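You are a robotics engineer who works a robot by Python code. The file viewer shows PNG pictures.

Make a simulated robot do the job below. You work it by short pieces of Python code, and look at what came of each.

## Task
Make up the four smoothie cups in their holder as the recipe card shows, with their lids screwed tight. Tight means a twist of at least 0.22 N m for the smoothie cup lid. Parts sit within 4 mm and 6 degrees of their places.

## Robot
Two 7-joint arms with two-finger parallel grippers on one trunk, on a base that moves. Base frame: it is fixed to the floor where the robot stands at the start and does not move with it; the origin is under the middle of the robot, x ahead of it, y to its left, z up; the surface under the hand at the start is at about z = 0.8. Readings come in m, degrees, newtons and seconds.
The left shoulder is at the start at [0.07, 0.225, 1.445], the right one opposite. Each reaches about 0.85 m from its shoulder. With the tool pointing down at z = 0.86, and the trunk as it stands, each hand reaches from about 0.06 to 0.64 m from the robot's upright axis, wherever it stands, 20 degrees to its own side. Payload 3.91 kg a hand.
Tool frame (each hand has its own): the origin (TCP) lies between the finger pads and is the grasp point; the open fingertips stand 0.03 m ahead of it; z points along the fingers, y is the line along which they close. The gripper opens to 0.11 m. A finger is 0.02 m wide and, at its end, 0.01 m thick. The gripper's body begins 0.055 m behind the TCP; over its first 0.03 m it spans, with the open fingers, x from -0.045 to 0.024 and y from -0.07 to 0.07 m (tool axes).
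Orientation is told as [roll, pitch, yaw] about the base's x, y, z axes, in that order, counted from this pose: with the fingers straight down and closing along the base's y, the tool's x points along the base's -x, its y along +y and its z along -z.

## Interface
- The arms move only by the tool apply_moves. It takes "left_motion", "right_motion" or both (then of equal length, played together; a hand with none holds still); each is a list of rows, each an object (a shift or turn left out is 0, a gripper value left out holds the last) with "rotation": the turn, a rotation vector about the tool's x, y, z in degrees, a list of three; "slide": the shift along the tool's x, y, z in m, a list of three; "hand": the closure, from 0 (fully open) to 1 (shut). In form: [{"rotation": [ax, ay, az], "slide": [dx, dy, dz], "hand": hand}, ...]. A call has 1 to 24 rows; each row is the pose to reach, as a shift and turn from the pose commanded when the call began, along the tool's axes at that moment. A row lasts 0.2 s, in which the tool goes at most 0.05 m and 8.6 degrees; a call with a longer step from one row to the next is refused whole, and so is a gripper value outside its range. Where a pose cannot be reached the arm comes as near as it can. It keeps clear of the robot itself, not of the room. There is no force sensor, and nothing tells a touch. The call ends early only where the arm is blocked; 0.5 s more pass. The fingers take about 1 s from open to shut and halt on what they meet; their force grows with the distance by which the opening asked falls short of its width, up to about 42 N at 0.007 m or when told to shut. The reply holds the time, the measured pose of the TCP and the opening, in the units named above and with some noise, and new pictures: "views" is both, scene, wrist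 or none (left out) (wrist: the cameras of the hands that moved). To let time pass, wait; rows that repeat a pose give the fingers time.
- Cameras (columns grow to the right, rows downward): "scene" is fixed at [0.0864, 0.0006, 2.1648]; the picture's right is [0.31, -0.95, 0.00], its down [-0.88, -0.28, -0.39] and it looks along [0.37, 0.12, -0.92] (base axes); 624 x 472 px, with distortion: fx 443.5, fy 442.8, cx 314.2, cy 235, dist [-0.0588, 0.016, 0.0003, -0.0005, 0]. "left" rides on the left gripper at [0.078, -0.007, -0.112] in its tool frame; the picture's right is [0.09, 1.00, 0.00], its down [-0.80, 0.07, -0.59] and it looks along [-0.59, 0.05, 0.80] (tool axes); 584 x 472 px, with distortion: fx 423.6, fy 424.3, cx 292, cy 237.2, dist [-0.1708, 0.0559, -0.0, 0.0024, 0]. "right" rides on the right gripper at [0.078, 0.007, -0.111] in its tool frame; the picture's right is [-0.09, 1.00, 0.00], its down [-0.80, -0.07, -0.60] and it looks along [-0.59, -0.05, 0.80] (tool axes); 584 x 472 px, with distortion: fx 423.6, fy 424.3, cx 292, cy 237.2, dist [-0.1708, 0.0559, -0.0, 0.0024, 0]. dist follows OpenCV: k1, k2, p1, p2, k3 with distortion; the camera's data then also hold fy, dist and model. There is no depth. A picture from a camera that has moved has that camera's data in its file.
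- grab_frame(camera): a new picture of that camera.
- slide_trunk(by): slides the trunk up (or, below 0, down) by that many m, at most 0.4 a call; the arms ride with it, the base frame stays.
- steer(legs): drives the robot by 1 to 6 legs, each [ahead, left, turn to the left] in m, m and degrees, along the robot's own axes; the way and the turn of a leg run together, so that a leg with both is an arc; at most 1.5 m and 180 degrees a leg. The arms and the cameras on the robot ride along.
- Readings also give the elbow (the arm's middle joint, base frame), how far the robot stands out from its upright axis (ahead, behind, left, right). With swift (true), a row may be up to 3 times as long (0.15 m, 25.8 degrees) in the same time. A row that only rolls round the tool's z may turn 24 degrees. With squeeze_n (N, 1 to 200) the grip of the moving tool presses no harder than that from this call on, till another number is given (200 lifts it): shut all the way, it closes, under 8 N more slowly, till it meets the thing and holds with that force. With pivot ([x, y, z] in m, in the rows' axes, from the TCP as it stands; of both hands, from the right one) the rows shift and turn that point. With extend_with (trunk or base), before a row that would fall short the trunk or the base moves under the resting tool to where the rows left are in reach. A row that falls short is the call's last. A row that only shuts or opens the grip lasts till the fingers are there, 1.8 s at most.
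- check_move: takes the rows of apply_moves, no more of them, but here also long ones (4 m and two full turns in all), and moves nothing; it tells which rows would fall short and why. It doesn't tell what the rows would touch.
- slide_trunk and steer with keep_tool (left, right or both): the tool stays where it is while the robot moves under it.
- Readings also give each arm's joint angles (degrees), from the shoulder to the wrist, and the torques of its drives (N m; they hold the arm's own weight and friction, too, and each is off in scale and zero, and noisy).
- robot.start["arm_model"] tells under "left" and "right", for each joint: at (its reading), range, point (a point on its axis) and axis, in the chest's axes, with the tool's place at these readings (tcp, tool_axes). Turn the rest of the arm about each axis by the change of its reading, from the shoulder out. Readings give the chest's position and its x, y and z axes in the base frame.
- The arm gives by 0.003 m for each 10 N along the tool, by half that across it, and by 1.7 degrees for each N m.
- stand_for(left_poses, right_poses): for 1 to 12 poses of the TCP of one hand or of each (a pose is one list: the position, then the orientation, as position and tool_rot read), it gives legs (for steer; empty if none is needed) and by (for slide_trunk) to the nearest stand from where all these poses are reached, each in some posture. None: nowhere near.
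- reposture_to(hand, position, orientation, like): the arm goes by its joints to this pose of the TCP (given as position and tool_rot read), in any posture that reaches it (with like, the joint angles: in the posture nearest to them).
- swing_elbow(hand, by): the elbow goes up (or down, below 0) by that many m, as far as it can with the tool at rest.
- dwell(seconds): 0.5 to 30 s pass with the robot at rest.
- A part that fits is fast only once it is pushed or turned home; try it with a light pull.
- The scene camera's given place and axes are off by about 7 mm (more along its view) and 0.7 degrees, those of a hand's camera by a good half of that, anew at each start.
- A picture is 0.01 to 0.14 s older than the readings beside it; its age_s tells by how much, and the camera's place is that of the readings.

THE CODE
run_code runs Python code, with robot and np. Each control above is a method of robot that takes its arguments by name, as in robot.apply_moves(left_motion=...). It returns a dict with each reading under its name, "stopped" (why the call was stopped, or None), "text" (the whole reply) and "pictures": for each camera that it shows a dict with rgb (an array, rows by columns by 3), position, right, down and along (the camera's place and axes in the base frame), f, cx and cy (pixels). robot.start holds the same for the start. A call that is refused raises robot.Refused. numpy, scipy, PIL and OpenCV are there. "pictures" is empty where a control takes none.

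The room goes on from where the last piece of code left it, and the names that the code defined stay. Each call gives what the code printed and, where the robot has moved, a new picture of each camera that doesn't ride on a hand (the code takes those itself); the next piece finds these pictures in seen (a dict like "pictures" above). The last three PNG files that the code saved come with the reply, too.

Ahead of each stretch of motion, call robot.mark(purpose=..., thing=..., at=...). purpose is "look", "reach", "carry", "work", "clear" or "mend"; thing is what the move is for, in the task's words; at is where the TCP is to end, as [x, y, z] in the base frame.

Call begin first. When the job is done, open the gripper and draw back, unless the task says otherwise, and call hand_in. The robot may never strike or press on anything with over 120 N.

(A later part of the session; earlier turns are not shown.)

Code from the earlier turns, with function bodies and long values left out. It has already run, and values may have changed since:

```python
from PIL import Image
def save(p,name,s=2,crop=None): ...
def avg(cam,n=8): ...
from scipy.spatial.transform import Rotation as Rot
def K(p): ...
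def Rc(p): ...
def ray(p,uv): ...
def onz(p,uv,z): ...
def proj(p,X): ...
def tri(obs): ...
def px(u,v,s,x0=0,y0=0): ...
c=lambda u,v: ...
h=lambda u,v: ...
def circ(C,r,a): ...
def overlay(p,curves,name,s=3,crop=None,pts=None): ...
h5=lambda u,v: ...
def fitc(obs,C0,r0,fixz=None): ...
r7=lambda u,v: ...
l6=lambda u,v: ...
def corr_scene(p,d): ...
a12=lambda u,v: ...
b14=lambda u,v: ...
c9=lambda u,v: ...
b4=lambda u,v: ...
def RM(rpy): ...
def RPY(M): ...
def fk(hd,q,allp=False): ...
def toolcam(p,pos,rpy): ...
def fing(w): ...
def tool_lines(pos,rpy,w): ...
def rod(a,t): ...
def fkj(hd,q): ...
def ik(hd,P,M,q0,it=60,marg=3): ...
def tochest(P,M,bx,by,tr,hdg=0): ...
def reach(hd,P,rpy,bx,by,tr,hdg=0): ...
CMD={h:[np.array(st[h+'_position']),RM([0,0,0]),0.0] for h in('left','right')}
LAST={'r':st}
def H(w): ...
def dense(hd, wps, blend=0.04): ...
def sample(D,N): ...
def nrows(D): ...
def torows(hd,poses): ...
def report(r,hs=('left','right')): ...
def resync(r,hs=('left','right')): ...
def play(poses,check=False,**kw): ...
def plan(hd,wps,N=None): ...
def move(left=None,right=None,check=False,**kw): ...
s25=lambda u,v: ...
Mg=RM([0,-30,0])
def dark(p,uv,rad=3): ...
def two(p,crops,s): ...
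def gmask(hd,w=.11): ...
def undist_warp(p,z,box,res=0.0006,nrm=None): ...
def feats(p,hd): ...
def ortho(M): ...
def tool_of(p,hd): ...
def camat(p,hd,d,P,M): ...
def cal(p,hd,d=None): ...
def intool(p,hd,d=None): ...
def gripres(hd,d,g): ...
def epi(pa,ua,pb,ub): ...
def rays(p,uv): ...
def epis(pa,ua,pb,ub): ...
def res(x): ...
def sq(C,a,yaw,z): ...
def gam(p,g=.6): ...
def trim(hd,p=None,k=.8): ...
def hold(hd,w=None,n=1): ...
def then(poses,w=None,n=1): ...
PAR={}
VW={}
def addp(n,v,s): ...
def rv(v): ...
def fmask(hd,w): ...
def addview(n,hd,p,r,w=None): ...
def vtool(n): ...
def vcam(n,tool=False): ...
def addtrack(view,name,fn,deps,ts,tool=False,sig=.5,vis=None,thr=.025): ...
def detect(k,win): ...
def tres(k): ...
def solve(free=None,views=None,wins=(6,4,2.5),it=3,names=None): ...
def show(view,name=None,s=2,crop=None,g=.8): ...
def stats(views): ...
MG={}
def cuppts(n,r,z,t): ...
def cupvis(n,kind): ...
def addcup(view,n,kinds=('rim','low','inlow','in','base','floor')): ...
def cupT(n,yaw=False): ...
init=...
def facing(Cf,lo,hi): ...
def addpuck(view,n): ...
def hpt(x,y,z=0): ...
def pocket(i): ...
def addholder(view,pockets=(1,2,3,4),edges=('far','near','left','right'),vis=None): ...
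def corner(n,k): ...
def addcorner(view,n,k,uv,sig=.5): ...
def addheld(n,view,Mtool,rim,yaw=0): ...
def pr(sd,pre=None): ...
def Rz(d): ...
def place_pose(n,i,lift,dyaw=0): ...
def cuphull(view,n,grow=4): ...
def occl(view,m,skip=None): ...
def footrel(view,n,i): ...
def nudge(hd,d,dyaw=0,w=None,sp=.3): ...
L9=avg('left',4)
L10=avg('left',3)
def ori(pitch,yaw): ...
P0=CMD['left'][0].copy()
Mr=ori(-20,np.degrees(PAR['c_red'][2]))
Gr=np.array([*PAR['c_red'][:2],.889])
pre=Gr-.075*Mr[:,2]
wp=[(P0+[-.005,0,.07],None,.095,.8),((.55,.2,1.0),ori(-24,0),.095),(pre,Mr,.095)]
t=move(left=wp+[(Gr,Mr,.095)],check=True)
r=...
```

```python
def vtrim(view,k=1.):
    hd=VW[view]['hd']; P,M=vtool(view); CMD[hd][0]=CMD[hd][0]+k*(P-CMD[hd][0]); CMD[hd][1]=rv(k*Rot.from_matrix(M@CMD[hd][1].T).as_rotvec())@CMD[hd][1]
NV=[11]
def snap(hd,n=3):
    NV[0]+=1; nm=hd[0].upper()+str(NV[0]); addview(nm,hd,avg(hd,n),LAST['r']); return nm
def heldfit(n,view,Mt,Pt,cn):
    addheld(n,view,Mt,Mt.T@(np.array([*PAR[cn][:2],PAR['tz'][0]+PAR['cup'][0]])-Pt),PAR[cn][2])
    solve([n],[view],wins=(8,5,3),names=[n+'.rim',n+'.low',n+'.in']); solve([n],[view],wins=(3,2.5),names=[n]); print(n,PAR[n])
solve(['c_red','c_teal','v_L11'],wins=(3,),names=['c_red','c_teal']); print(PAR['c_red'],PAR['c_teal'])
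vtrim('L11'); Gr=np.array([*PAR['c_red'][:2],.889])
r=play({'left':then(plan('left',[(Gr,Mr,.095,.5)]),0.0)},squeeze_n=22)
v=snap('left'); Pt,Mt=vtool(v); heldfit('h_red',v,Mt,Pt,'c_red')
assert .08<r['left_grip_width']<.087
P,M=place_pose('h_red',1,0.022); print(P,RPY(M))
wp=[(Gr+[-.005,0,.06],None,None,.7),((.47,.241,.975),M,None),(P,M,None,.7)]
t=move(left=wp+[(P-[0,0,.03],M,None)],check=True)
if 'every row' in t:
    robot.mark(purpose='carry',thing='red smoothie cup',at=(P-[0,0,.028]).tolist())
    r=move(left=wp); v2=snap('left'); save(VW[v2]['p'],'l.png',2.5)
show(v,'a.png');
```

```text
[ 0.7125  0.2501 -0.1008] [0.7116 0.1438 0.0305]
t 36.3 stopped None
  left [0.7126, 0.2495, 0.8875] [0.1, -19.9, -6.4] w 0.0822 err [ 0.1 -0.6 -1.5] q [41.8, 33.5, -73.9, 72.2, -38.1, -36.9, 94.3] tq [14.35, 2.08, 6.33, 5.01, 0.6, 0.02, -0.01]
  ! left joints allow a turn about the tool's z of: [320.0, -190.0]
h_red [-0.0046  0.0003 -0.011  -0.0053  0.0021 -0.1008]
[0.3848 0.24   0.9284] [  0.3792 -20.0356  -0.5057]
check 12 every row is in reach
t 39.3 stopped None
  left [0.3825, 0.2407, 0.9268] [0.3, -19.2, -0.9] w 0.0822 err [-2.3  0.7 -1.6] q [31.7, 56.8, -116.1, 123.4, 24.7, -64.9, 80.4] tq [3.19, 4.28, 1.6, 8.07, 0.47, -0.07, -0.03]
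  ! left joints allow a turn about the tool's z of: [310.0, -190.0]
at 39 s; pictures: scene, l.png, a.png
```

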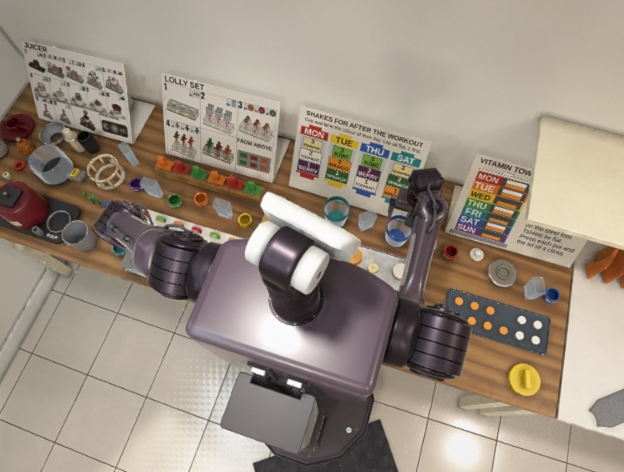

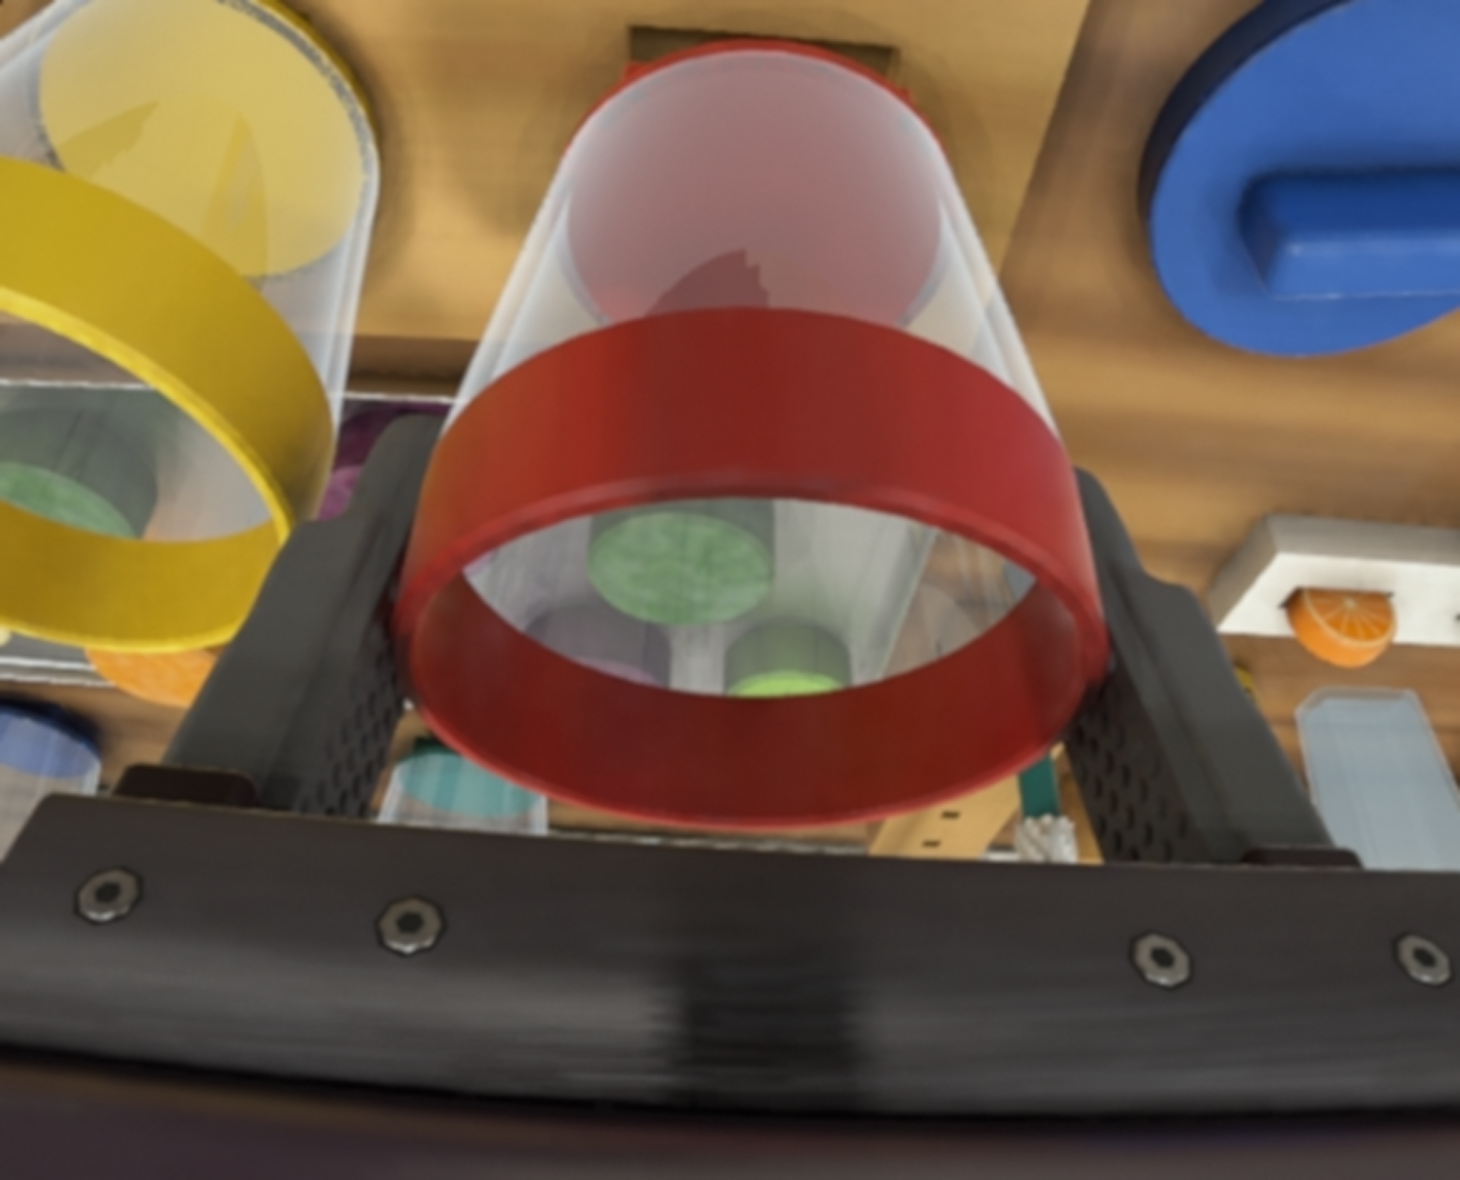

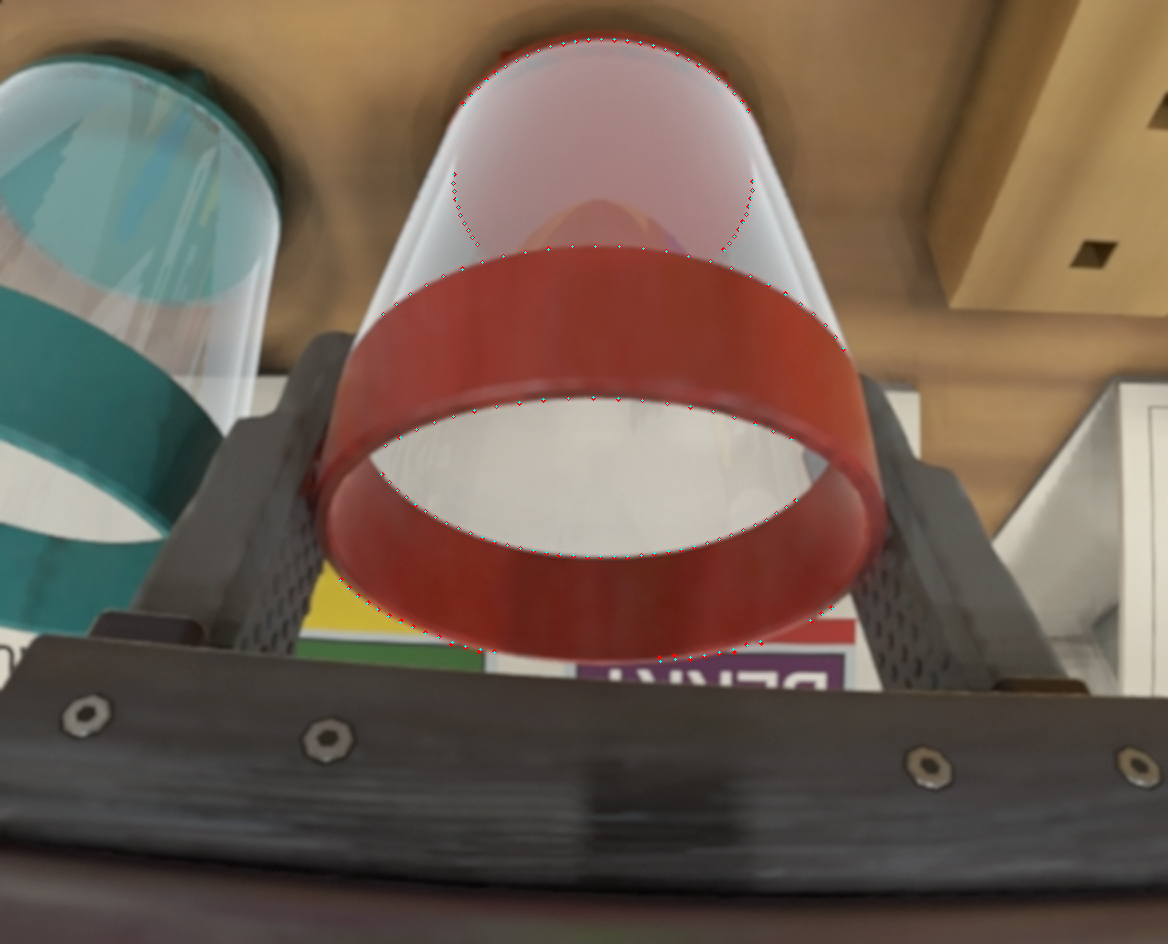

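```python
def addseat(n,i): MG[n]=np.eye(3); addp(n,[*pocket(i)[:2],.9123,0,0,0],[.0007,.0007,.002,.002,.002,.3])
addseat('s_yel',2)
def hoverfit(view,n,i,seats=(),pockets=None,edges=('far',),corners=None,wins=(6,4,2.5)):
    addcup(view,n); addholder(view,pockets or (i,),edges)
    for s_ in seats: addcup(view,s_,('rim','low','inlow','in','base'))
    occl(view,cuphull(view,n,2))
    for s_ in seats: occl(view,cuphull(view,s_),skip=s_)
    for k,uv in (corners or {}).items(): addcorner(view,n,k,uv)
    sd=solve(['v_'+view,n]+list(seats),[view],wins=wins); stats([view]); print(footrel(view,n,i),sd['v_'+view]*1000)
Image.fromarray(two(VW[v2]['p'],[(235,0,285,50),(330,0,380,50)],14)).save('a.png')
hoverfit(v2,'h_red',1,('s_yel',),edges=('far','left')); print(PAR['s_yel'],pocket(2))
print([proj(vcam(v2,True),corner('h_red',k)) for k in(-1,1)])
show(v2,'l.png',2.5,(0,0,584,350));
```

```text
L13 [-0.8  0.4 -0.5] [0.04 0.01 0.01] h_red.rim:29/0.58 h_red.low:26/0.18 h_red.inlow:36/0.28 h_red.in:20/0.16 h_red.base:28/0.27 h_red.floor:20/0.16 H1.x-1:3/0.12 H1.y-1:1/0.53 H.far:3/0.14 H.left:8/0.16 s_yel.rim:10/0.08 s_yel.low:22/0.14 s_yel.inlow:18/0.13 s_yel.in:15/0.22 s_yel.base:16/0.15
(array([-0.0042, -0.    ,  0.0207]), array([-0.0624,  0.9161, -0.2986])) [0.2317 0.1988 0.3284 1.2581 1.304  1.4085]
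[0.385  0.1356 0.913  0.0001 0.0015 0.    ] [0.3855 0.1361 0.82  ]
[array([[248.7198,  26.5768]]), array([[363.6805,  36.2709]])]
at 39 s; pictures: a.png, l.png
```

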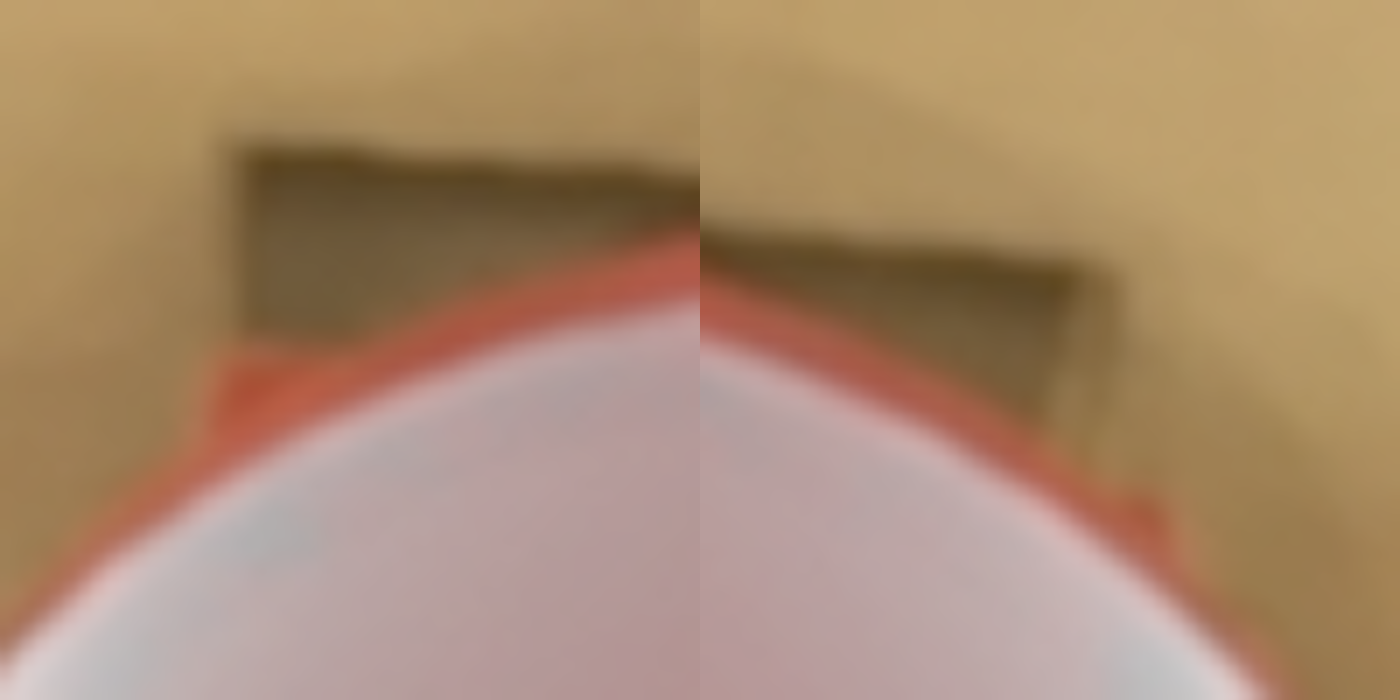

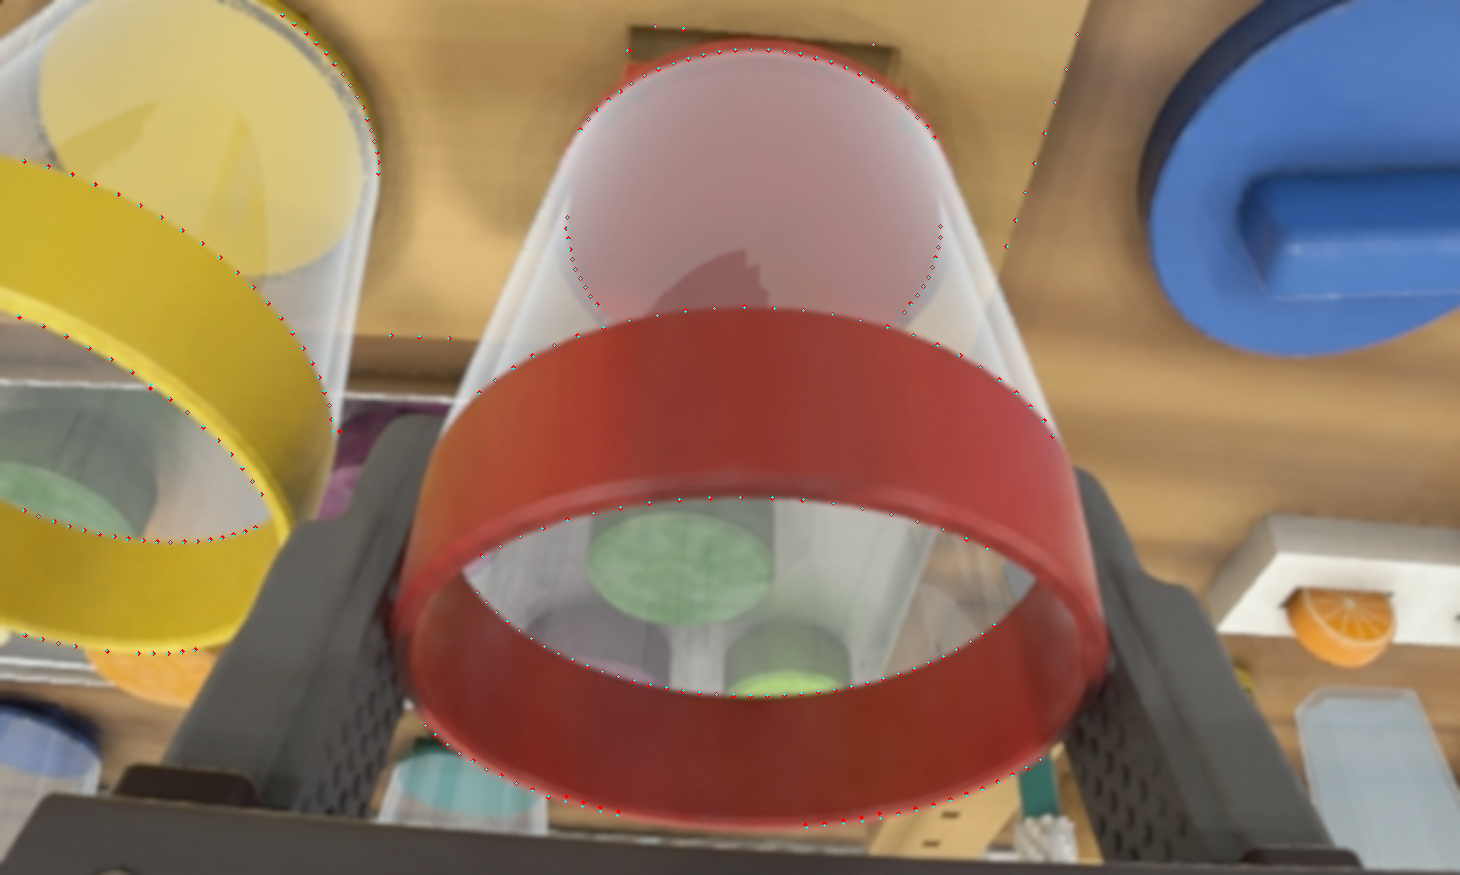

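```python
PAR['h_red'][5]-=.008
def goto_place(view,n,i,lift,N=None,sp=.35):
    hd=VW[view]['hd']; vtrim(view); P,M=place_pose(n,i,lift); return play({hd:plan(hd,[(P,M,None,sp)],N)})
r=goto_place(v2,'h_red',1,.003)
v3=snap('left'); hoverfit(v3,'h_red',1,('s_yel',),edges=('far','left'))
show(v3,'l.png',3,(100,0,500,200));
```

```text
t 40.1 stopped None
  left [0.3858, 0.2394, 0.9112] [0.6, -20.3, 0.1] w 0.0822 err [ 1.2 -0.7  1.6] q [30.9, 54.2, -116.6, 119.4, 27.3, -64.1, 80.4] tq [3.13, 3.91, 1.59, 8.05, 0.53, 0.05, 0.01]
  ! left joints allow a turn about the tool's z of: [300.0, -190.0]
L14 [ 0.1  0.2 -0.7] [ 0.03 -0.02  0.  ] h_red.rim:28/0.84 h_red.low:26/0.13 h_red.inlow:36/0.17 h_red.in:20/0.14 h_red.base:28/0.28 h_red.floor:20/0.17 H1.x-1:1/0.36 H.far:4/0.20 H.left:10/0.10 s_yel.rim:9/0.13 s_yel.low:18/0.15 s_yel.inlow:14/0.22 s_yel.in:11/0.20 s_yel.base:16/0.19
(array([ 0.0017, -0.0002,  0.0036]), array([ 0.1855, -0.2227,  0.6228])) [0.2943 0.2187 0.3484 1.2931 1.3142 1.4351]
at 40 s; pictures: scene, l.png
```

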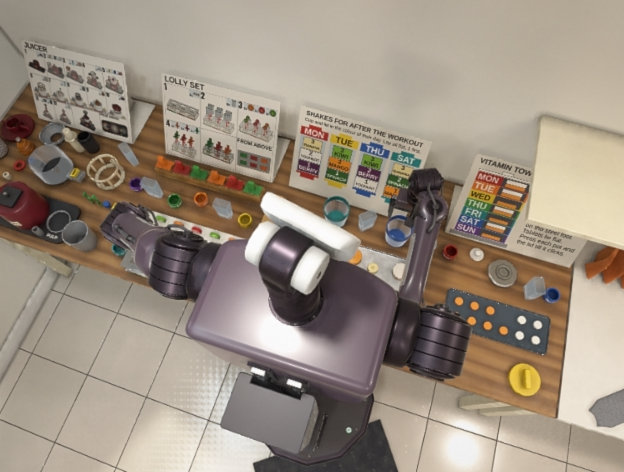

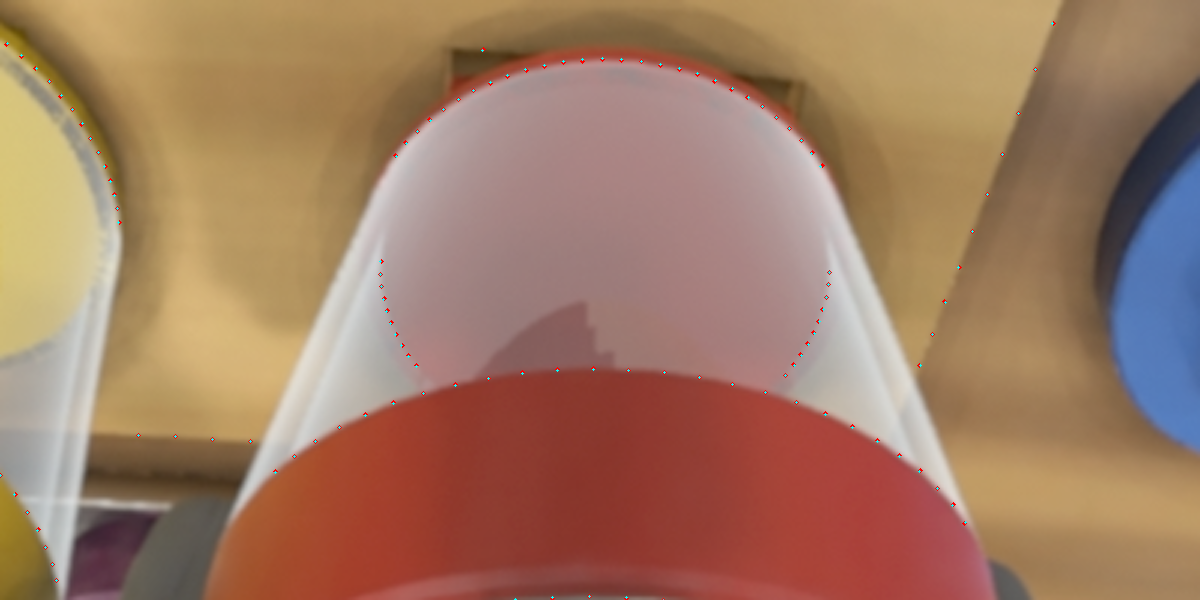

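```python
def insert(view,n,i,k=.85,depth=.0068):
    hd=VW[view]['hd']; e,a=footrel(view,n,i); P,M,g=CMD[hd]; M2=Rz(-.7*a[2])@M; d=-k*np.array([e[0],e[1],0]); dz=e[2]+depth
    return play({hd:[(P+d-[0,0,min(.001,e[2]/3)],M2,g),(P+d-[0,0,e[2]*.6],M2,g),(P+d-[0,0,e[2]+depth*.45],M2,g),(P+d-[0,0,dz],M2,g)]})
r=insert(v3,'h_red',1)
v4=snap('left'); hoverfit(v4,'h_red',1,('s_yel',),edges=('far','left'))
show(v4,'l.png',3,(100,0,500,200));
```

```text
t 41.3 stopped None
  left [0.3857, 0.2411, 0.9014] [0.6, -20.4, -0.5] w 0.0822 err [2.5 0.8 2.2] q [30.2, 53.4, -116.5, 117.5, 27.3, -63.0, 80.4] tq [3.18, 3.35, 0.46, 7.07, 0.37, -0.01, -0.15]
  ! left joints allow a turn about the tool's z of: [300.0, -190.0]
L15 [-0.7 -0.5 -1.4] [-0.03  0.01  0.01] h_red.rim:27/0.99 h_red.low:26/0.13 h_red.inlow:36/0.24 h_red.in:20/0.14 h_red.base:28/0.21 h_red.floor:20/0.16 H.far:2/0.25 H.left:10/0.14 s_yel.low:15/0.24 s_yel.inlow:11/0.16 s_yel.in:8/0.19 s_yel.base:29/0.31
(array([ 0.0004,  0.0004, -0.0057]), array([ 0.2089, -0.2857,  0.1649])) [0.3934 0.2204 0.3638 1.3221 1.3262 1.4507]
at 41 s; pictures: scene, l.png
```

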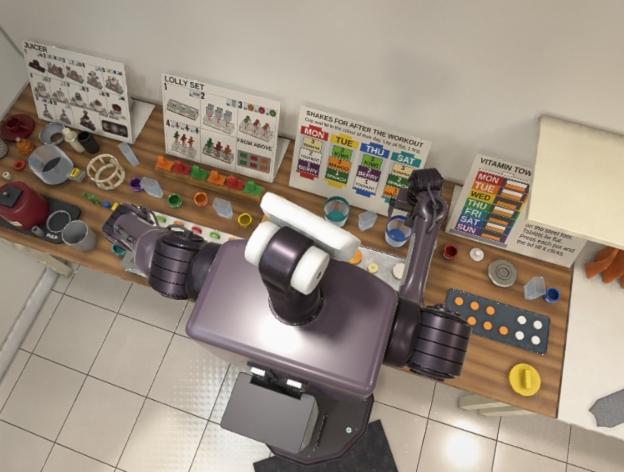

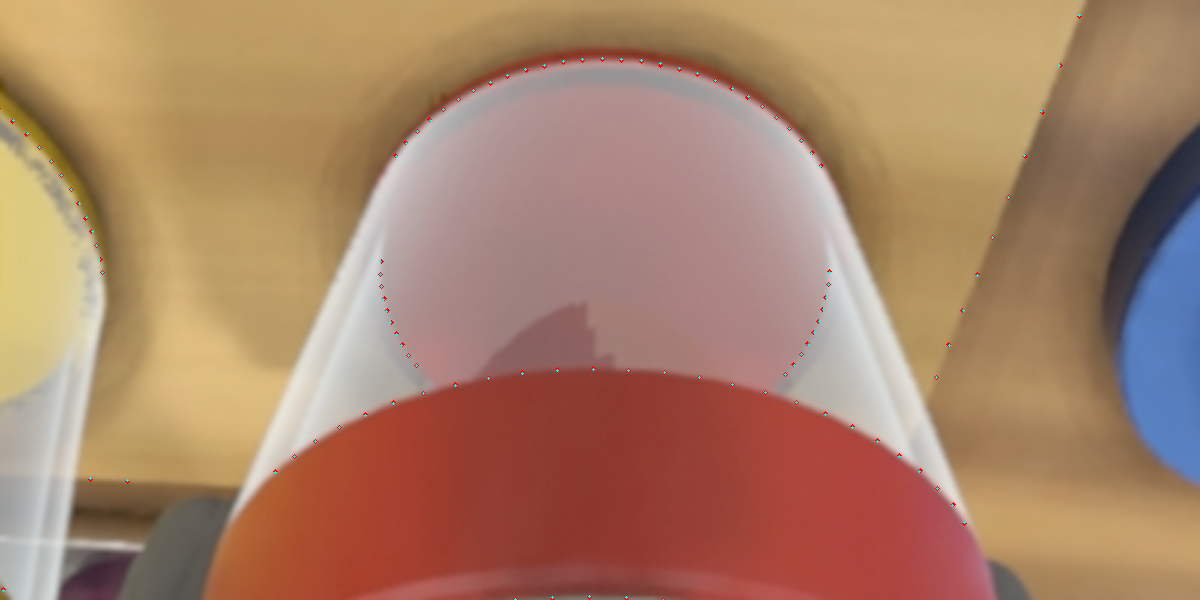

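```python
addseat('s_red',1)
P0=CMD['left'][0].copy()
robot.mark(purpose='clear',thing='red smoothie cup',at=[.50,.262,.99])
r=play({'left':then(hold('left',.091),None,0)+plan('left',[(P0,None,.091)],1)[:0]})
r=move(left=[(P0+[-.004,0,.075],None,.091,.8),((.50,.262,.99),ori(0,0),.07)])
vL=snap('left')
Mb=ori(-20,np.degrees(PAR['c_blue'][2])); Gb=np.array([*PAR['c_blue'][:2],.889]); pre=Gb-.075*Mb[:,2]
P,M=pocket(3)+[0,0,.082],ori(-20,0)
t=move(right=[(pre,Mb,.098),(Gb,Mb,.098),(Gb+[0,0,.08],Mb,None),(P+[0,0,.08],M,None),(P,M,None)],check=True)
if 'every row' in t:
    robot.mark(purpose='reach',thing='blue smoothie cup',at=Gb.tolist())
    r=move(right=[(pre,Mb,.098,.7)])
    v=snap('right'); addcup(v,'c_blue'); solve(['v_'+v],[v],wins=(6,4,3)); stats([v]); show(v,'r.png',2.5,(0,0,584,350)); print(vtool(v)[0]-CMD['right'][0])
for n in init: addpuck(vL,n)
solve(['v_'+vL],[vL],wins=(5,3)); show(vL,'l.png',2.5,(0,0,584,350));
```

```text
t 42.8 stopped None
  left [0.3862, 0.2413, 0.9003] [0.8, -20.5, -0.5] w 0.0915 err [3.  1.  1.1] q [30.2, 53.3, -116.6, 117.3, 27.6, -63.0, 80.2] tq [3.75, 4.28, 1.46, 7.79, 0.45, 0.08, -0.06]
  ! left joints allow a turn about the tool's z of: [300.0, -190.0]
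t 45.3 stopped None
  left [0.5024, 0.2632, 0.9926] [0.0, -0.9, 0.0] w 0.0711 err [2.4 1.2 2.6] q [34.9, 49.6, -65.0, 114.7, -84.0, -40.0, 144.7] tq [8.87, 2.78, 5.12, 4.97, 0.04, -0.13, -0.02]
  ! left joints allow a turn about the tool's z of: [320.0, -30.0]
check 15 every row is in reach
t 47.9 stopped None
  right [0.6772, -0.0676, 0.9599] [-0.3, -20.4, 0.8] w 0.0979 err [-3.3 -1.3  0.4] q [1.7, 12.1, -18.6, 94.4, -15.9, -71.2, 36.5] tq [9.72, 1.39, 3.88, 7.53, 0.38, 0.14, -0.04]
  ! right joints allow a turn about the tool's z of: [110.0, -330.0]
R17 [0.4 0.7 0.9] [0.01 0.05 0.01] c_blue.rim:52/0.48 c_blue.low:30/0.14 c_blue.inlow:42/0.26 c_blue.in:20/0.30 c_blue.base:14/0.26 c_blue.floor:16/0.20
[-0.0037 -0.0007  0.0006]
at 48 s; pictures: scene, r.png, l.png
```

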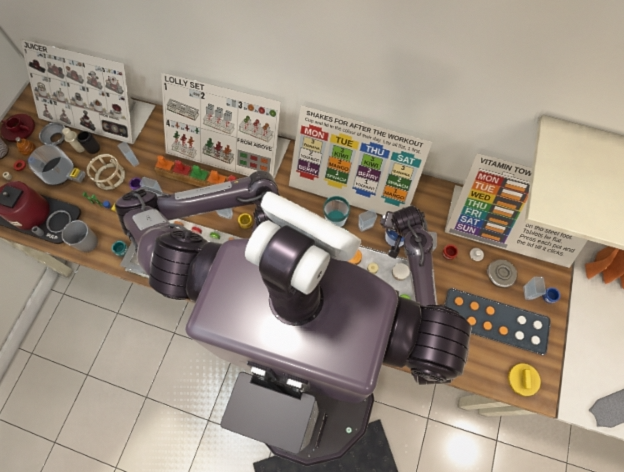

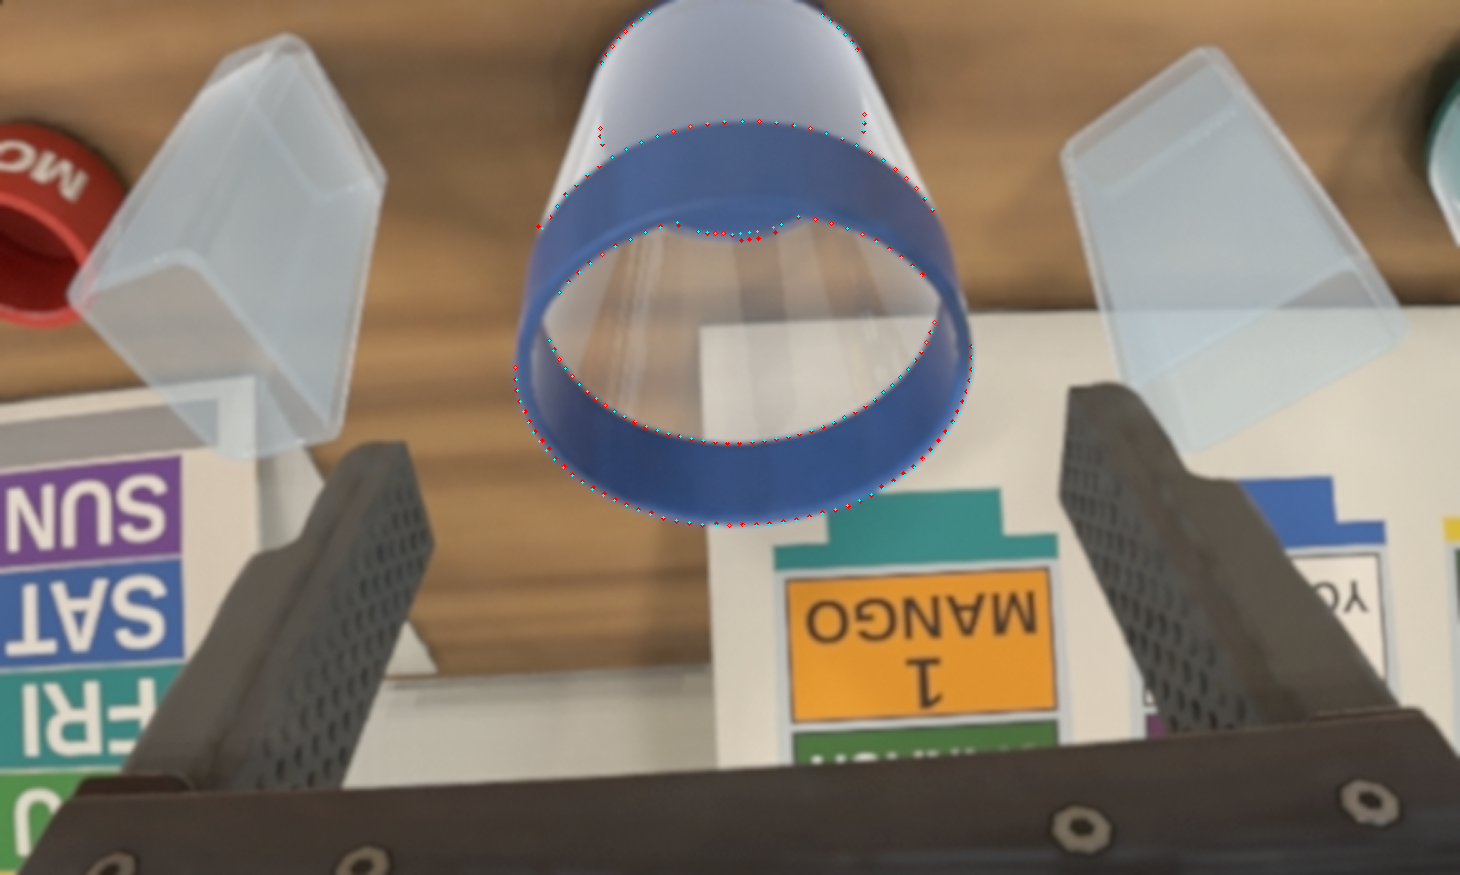

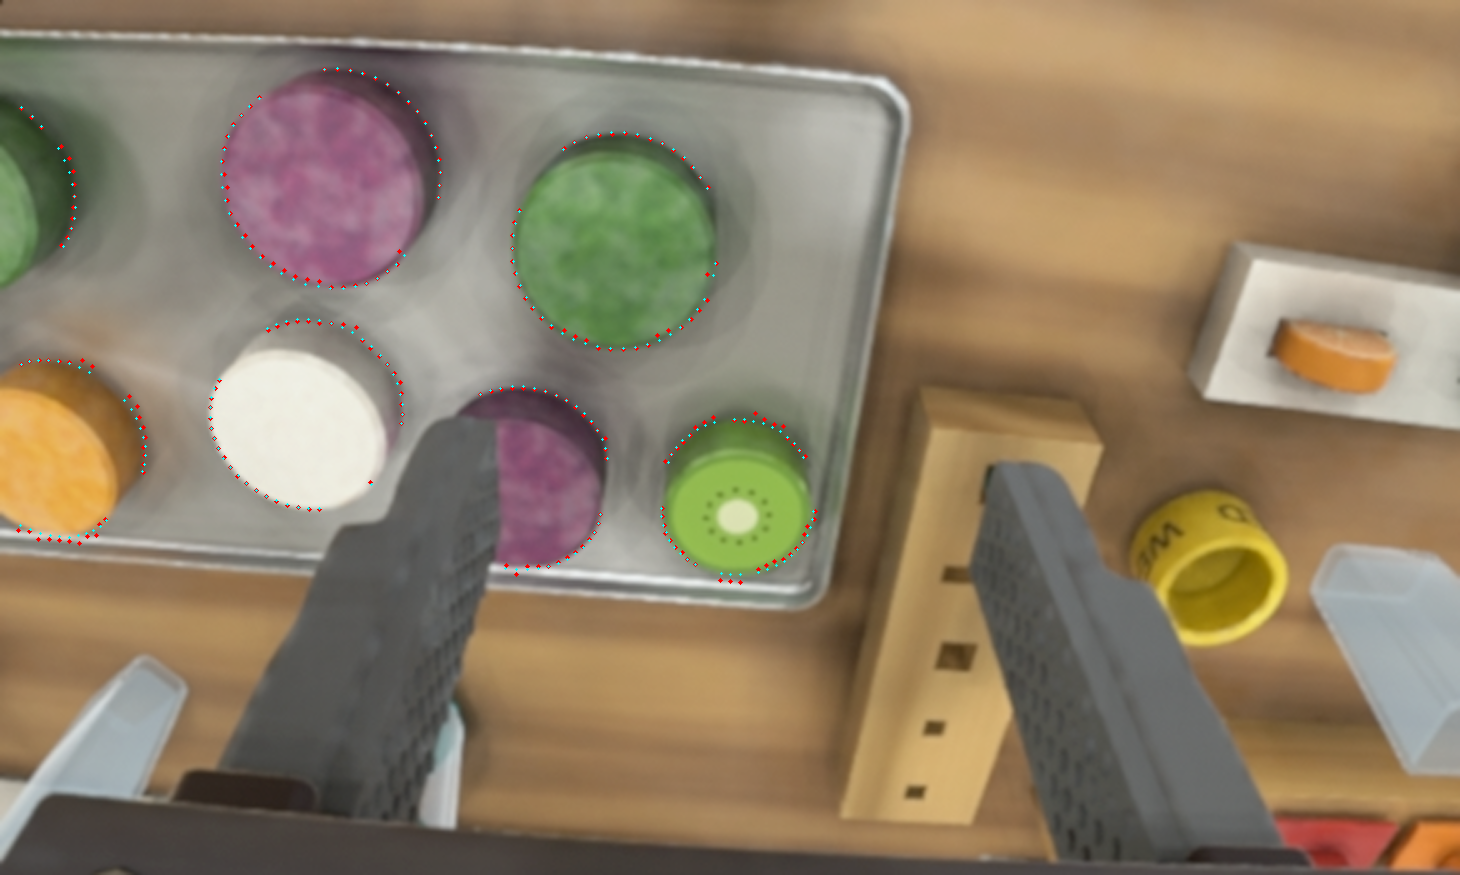

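```python
vtrim(v,.7)
r=play({'right':then(plan('right',[(Gb,Mb,.098,.5)]),0.0)},squeeze_n=22)
v=snap('right'); Pt,Mt=vtool(v); heldfit('h_blue',v,Mt,Pt,'c_blue')
assert .08<r['right_grip_width']<.087
P,M=place_pose('h_blue',3,0.012); print(P,RPY(M))
wp=[(Gb+[-.005,0,.06],None,None,.7),((.47,.028,.965),M,None),(P+[.004,0,.018],M,None,.8,.015),(P,M,None,.3)]
robot.mark(purpose='carry',thing='blue smoothie cup',at=(P-[0,0,.018]).tolist())
r=move(right=wp); v2=snap('right')
hoverfit(v2,'h_blue',3,('s_yel',),pockets=(3,4),edges=('far',)); print([proj(vcam(v2,True),corner('h_blue',k)) for k in(-1,1)])
show(v2,'r.png',2.5,(0,0,584,350)); Image.fromarray(two(VW[v2]['p'],[(220,0,270,50),(320,0,370,50)],14)).save('a.png')
```

```text
t 50.5 stopped None
  right [0.7036, -0.0656, 0.8895] [-0.4, -19.9, 1.0] w 0.0823 err [-2.5  0.3  0.5] q [9.3, 11.1, -23.7, 75.4, -11.7, -59.7, 35.2] tq [11.69, 0.66, 3.83, 6.59, 0.34, 0.05, -0.11]
  ! right joints allow a turn about the tool's z of: [80.0, -330.0]
h_blue [-0.0043 -0.0003 -0.0082  0.0005 -0.0026  0.0159]
[0.3844 0.0321 0.9211] [ -0.3939 -19.721    0.2094]
t 53.4 stopped None
  right [0.3826, 0.032, 0.9212] [-0.3, -19.5, 0.3] w 0.0823 err [-1.8 -0.1  0.1] q [25.3, 34.9, -109.9, 113.6, 29.9, -77.0, 77.2] tq [4.76, 1.72, 4.15, 6.93, 0.51, -0.04, -0.12]
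  ! right joints allow a turn about the tool's z of: [200.0, -360.0]
R19 [ 0.1  0.1 -0.6] [-0.03  0.04  0.07] h_blue.rim:13/0.40 h_blue.low:26/0.12 h_blue.inlow:37/0.23 h_blue.in:21/0.17 h_blue.base:28/0.29 h_blue.floor:16/0.11 H4.x1:9/0.13 H4.y1:7/0.04 H4.x-1:9/0.11 H4.y-1:9/0.04 H.far:16/0.19 s_yel.rim:9/0.10 s_yel.low:20/0.07 s_yel.inlow:15/0.10 s_yel.in:13/0.12 s_yel.base:15/0.28
(array([-0.002 , -0.0008,  0.011 ]), array([-0.0872,  0.2619,  0.1572])) [0.2131 0.2022 0.2866 1.1006 1.273  1.1217]
[array([[229.5093,  29.8454]]), array([[339.6043,  19.2672]])]
at 53 s; pictures: scene, r.png, a.png
```

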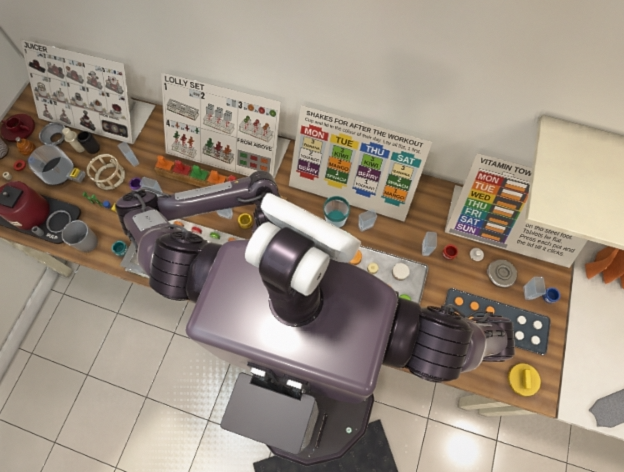

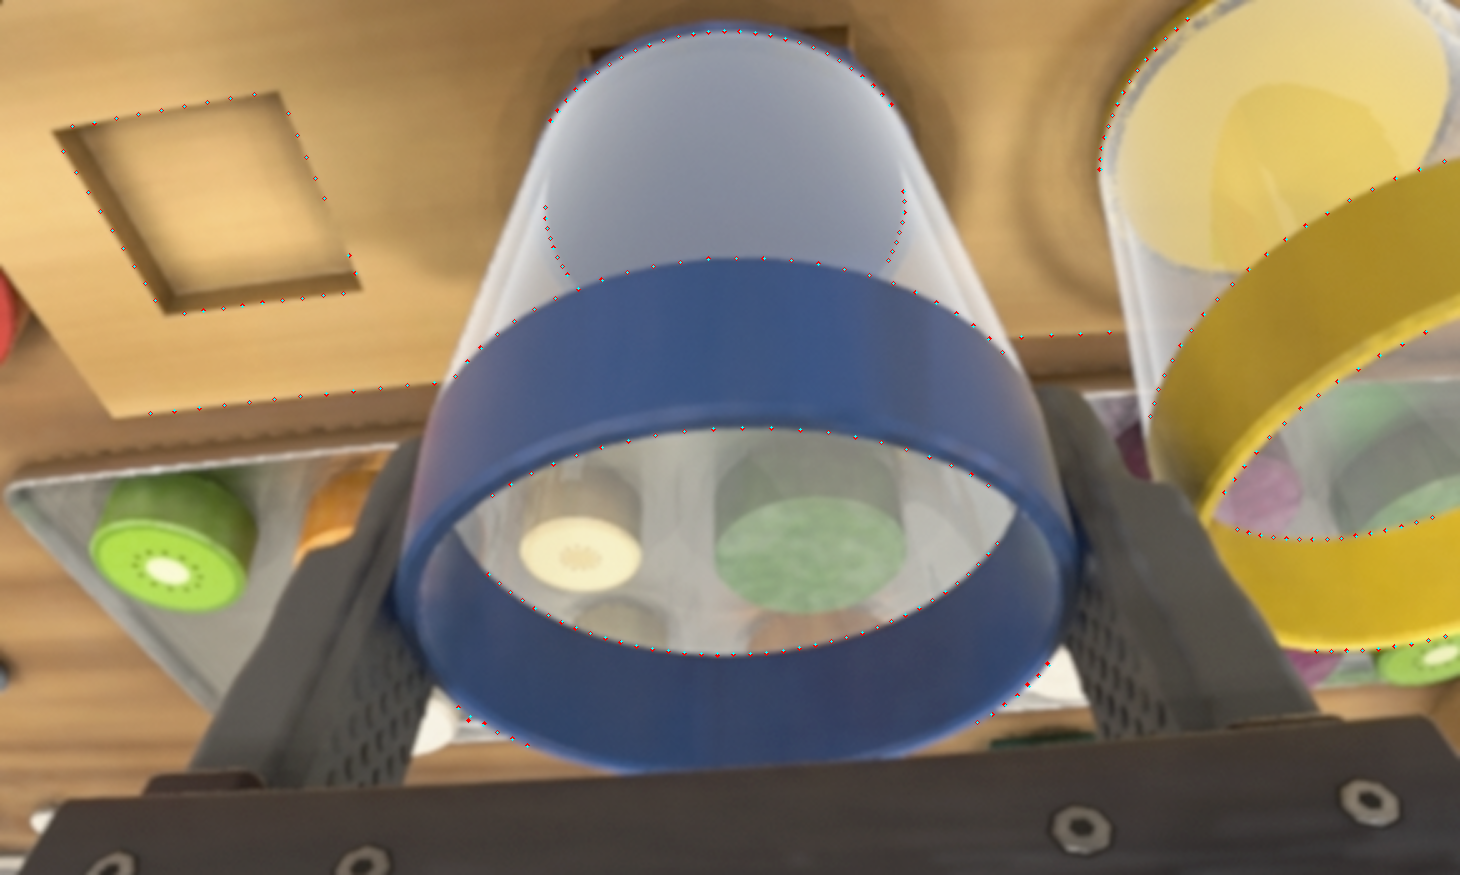

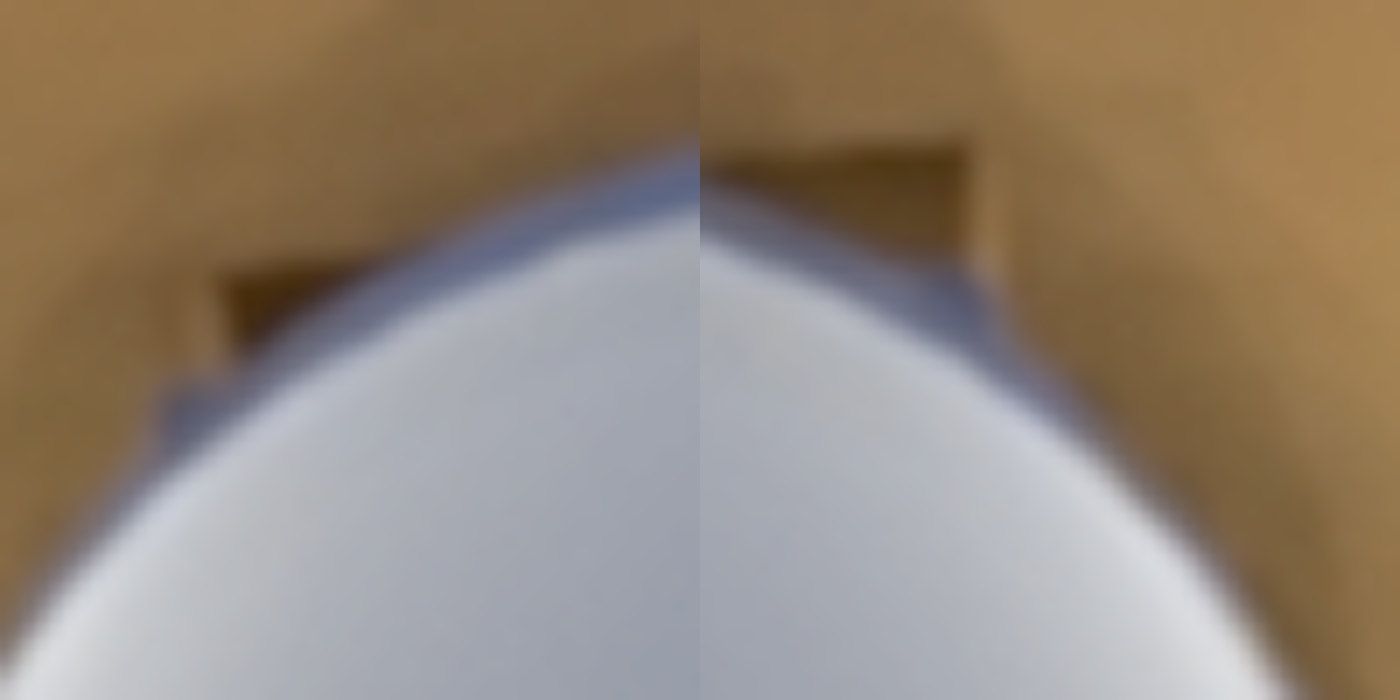

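```python
PAR['h_blue'][5]-=.016
def insert(view,n,i,k=.85,depth=.0068):
    hd=VW[view]['hd']; e,a=footrel(view,n,i); P,M,g=CMD[hd]; M2=Rz(-.8*a[2])@M; d=-k*np.array([e[0],e[1],0]); dz=e[2]+depth
    return play({hd:[(P+d-[0,0,z],M2,g) for z in(e[2]*.25,e[2]*.55,e[2]*.85,e[2]+depth*.45,dz)]})
r=insert(v2,'h_blue',3)
v4=snap('right'); hoverfit(v4,'h_blue',3,('s_yel',),pockets=(4,),edges=('far',))
show(v4,'r.png',2.5,(0,0,584,350));
```

```text
t 54.7 stopped None
  right [0.3843, 0.032, 0.9047] [-0.5, -19.4, 0.6] w 0.0823 err [-1.8 -0.8  1.4] q [22.2, 34.5, -106.8, 110.2, 28.7, -74.2, 76.0] tq [3.45, 1.39, 3.37, 6.03, 0.37, -0.36, -0.02]
  ! right joints allow a turn about the tool's z of: [190.0, -360.0]
R20 [-0.  -0.  -1.2] [0.01 0.1  0.06] h_blue.rim:12/0.34 h_blue.low:27/0.10 h_blue.inlow:37/0.39 h_blue.in:21/0.21 h_blue.base:28/0.28 h_blue.floor:16/0.07 H4.x1:9/0.11 H4.y1:7/0.19 H4.x-1:9/0.21 H4.y-1:9/0.06 H.far:11/0.27 s_yel.low:15/0.26 s_yel.inlow:11/0.08 s_yel.in:10/0.19 s_yel.base:22/0.33
(array([ 0.    , -0.0007, -0.0062]), array([-0.0971,  0.4128,  0.4834])) [0.2059 0.1906 0.2861 1.1925 1.2611 1.2504]
at 55 s; pictures: scene, r.png
```

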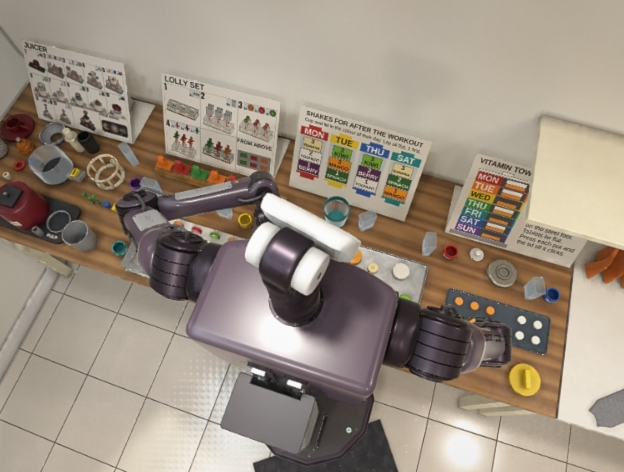

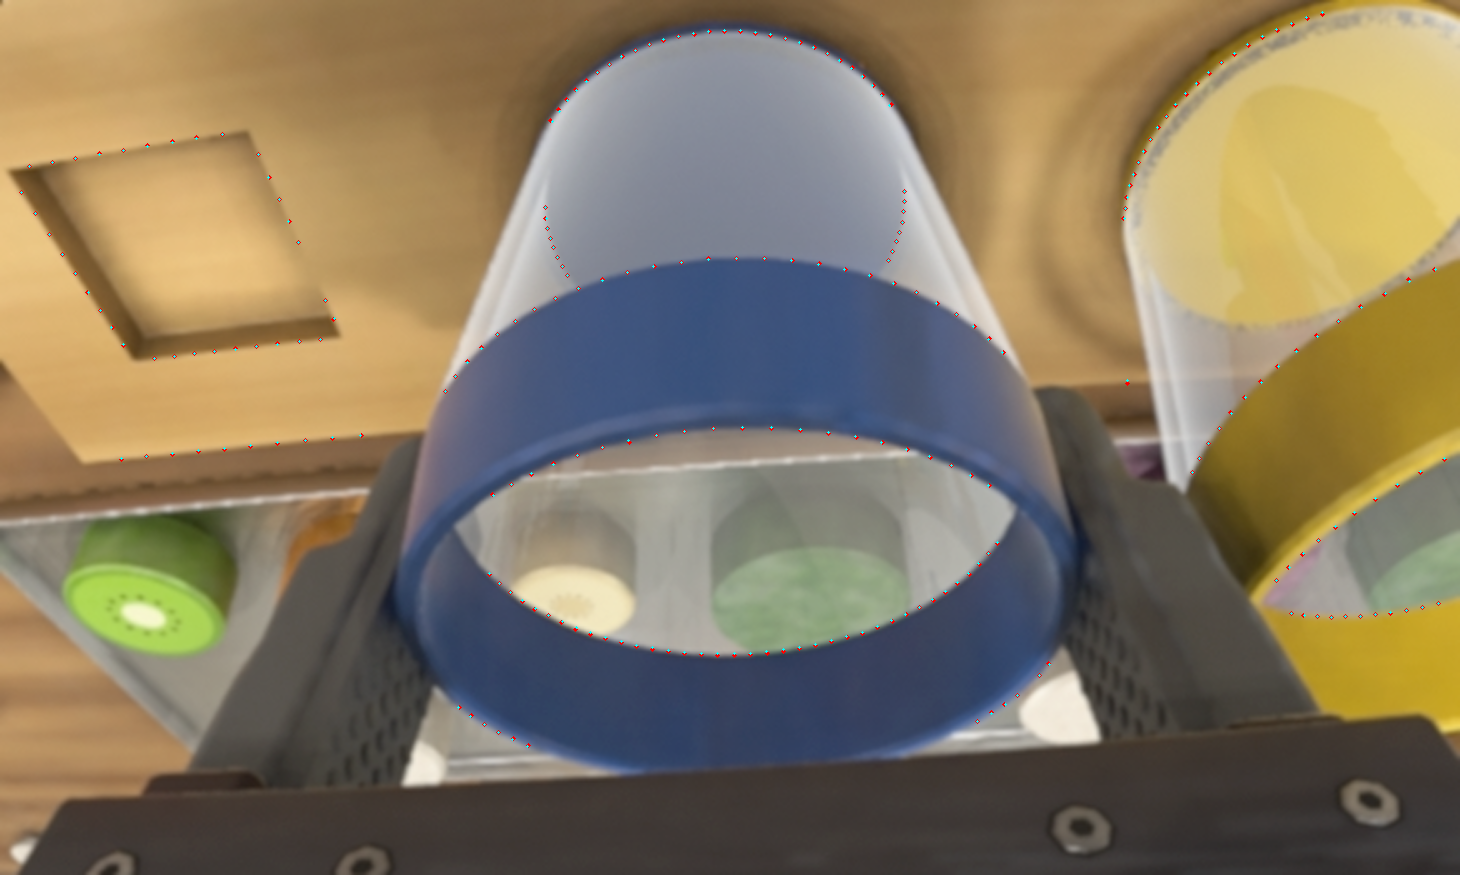

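```python
addseat('s_blue',3)
P0=CMD['right'][0].copy()
Mt_=ori(-22,12); Gt=np.array([*PAR['c_teal'][:2],.889]); pre=Gt-.075*Mt_[:,2]
wp=[(P0+[-.004,0,.072],None,.091,.8),((.55,.06,.995),ori(-21,6),.098),(pre,Mt_,.098,.8)]
M=ori(-22,10); P=pocket(4)+[0,0,.082]
t=move(right=wp+[(Gt,Mt_,.098),(Gt+[0,0,.08],Mt_,None),(P+[.08,0,.07],M,None),(P,M,None)],check=True)
if 'every row' in t:
    robot.mark(purpose='clear',thing='blue smoothie cup',at=(P0+[0,0,.07]).tolist())
    r=play({'right':hold('right',.091)})
    robot.mark(purpose='reach',thing='teal smoothie cup',at=Gt.tolist())
    r=move(right=wp)
    v=snap('right'); addcup(v,'c_teal'); solve(['v_'+v],[v],wins=(6,4,3)); stats([v]); show(v,'r.png',2.5,(0,0,584,350)); print(vtool(v)[0]-CMD['right'][0],r['left_position'])
```

```text
check 24 every row is in reach
t 56.2 stopped None
  right [0.3837, 0.0327, 0.9022] [-0.4, -19.4, 1.0] w 0.0912 err [-2.4 -0.1 -1.1] q [22.4, 34.3, -107.3, 110.0, 28.9, -74.0, 75.9] tq [4.2, 1.47, 4.33, 6.2, 0.44, -0.06, -0.08]
  ! right joints allow a turn about the tool's z of: [190.0, -360.0]
t 59.6 stopped None
  right [0.6843, 0.1389, 0.957] [-0.3, -21.9, 11.9] w 0.0985 err [ 0.2  0.9 -1.5] q [17.7, -0.7, -46.0, 76.4, 1.6, -70.3, 33.7] tq [11.81, -5.51, 3.86, 7.64, 0.4, 0.11, -0.04]
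  ! right joints allow a turn about the tool's z of: [40.0, -340.0]
R21 [-0.5  0.1  0.9] [0.02 0.04 0.  ] c_teal.rim:52/0.57 c_teal.low:31/0.17 c_teal.inlow:42/0.45 c_teal.in:24/0.23 c_teal.base:8/0.39 c_teal.floor:11/0.22
[-0.0003 -0.0001 -0.0003] [0.5022, 0.262, 0.9922]
at 60 s; pictures: scene, r.png
```

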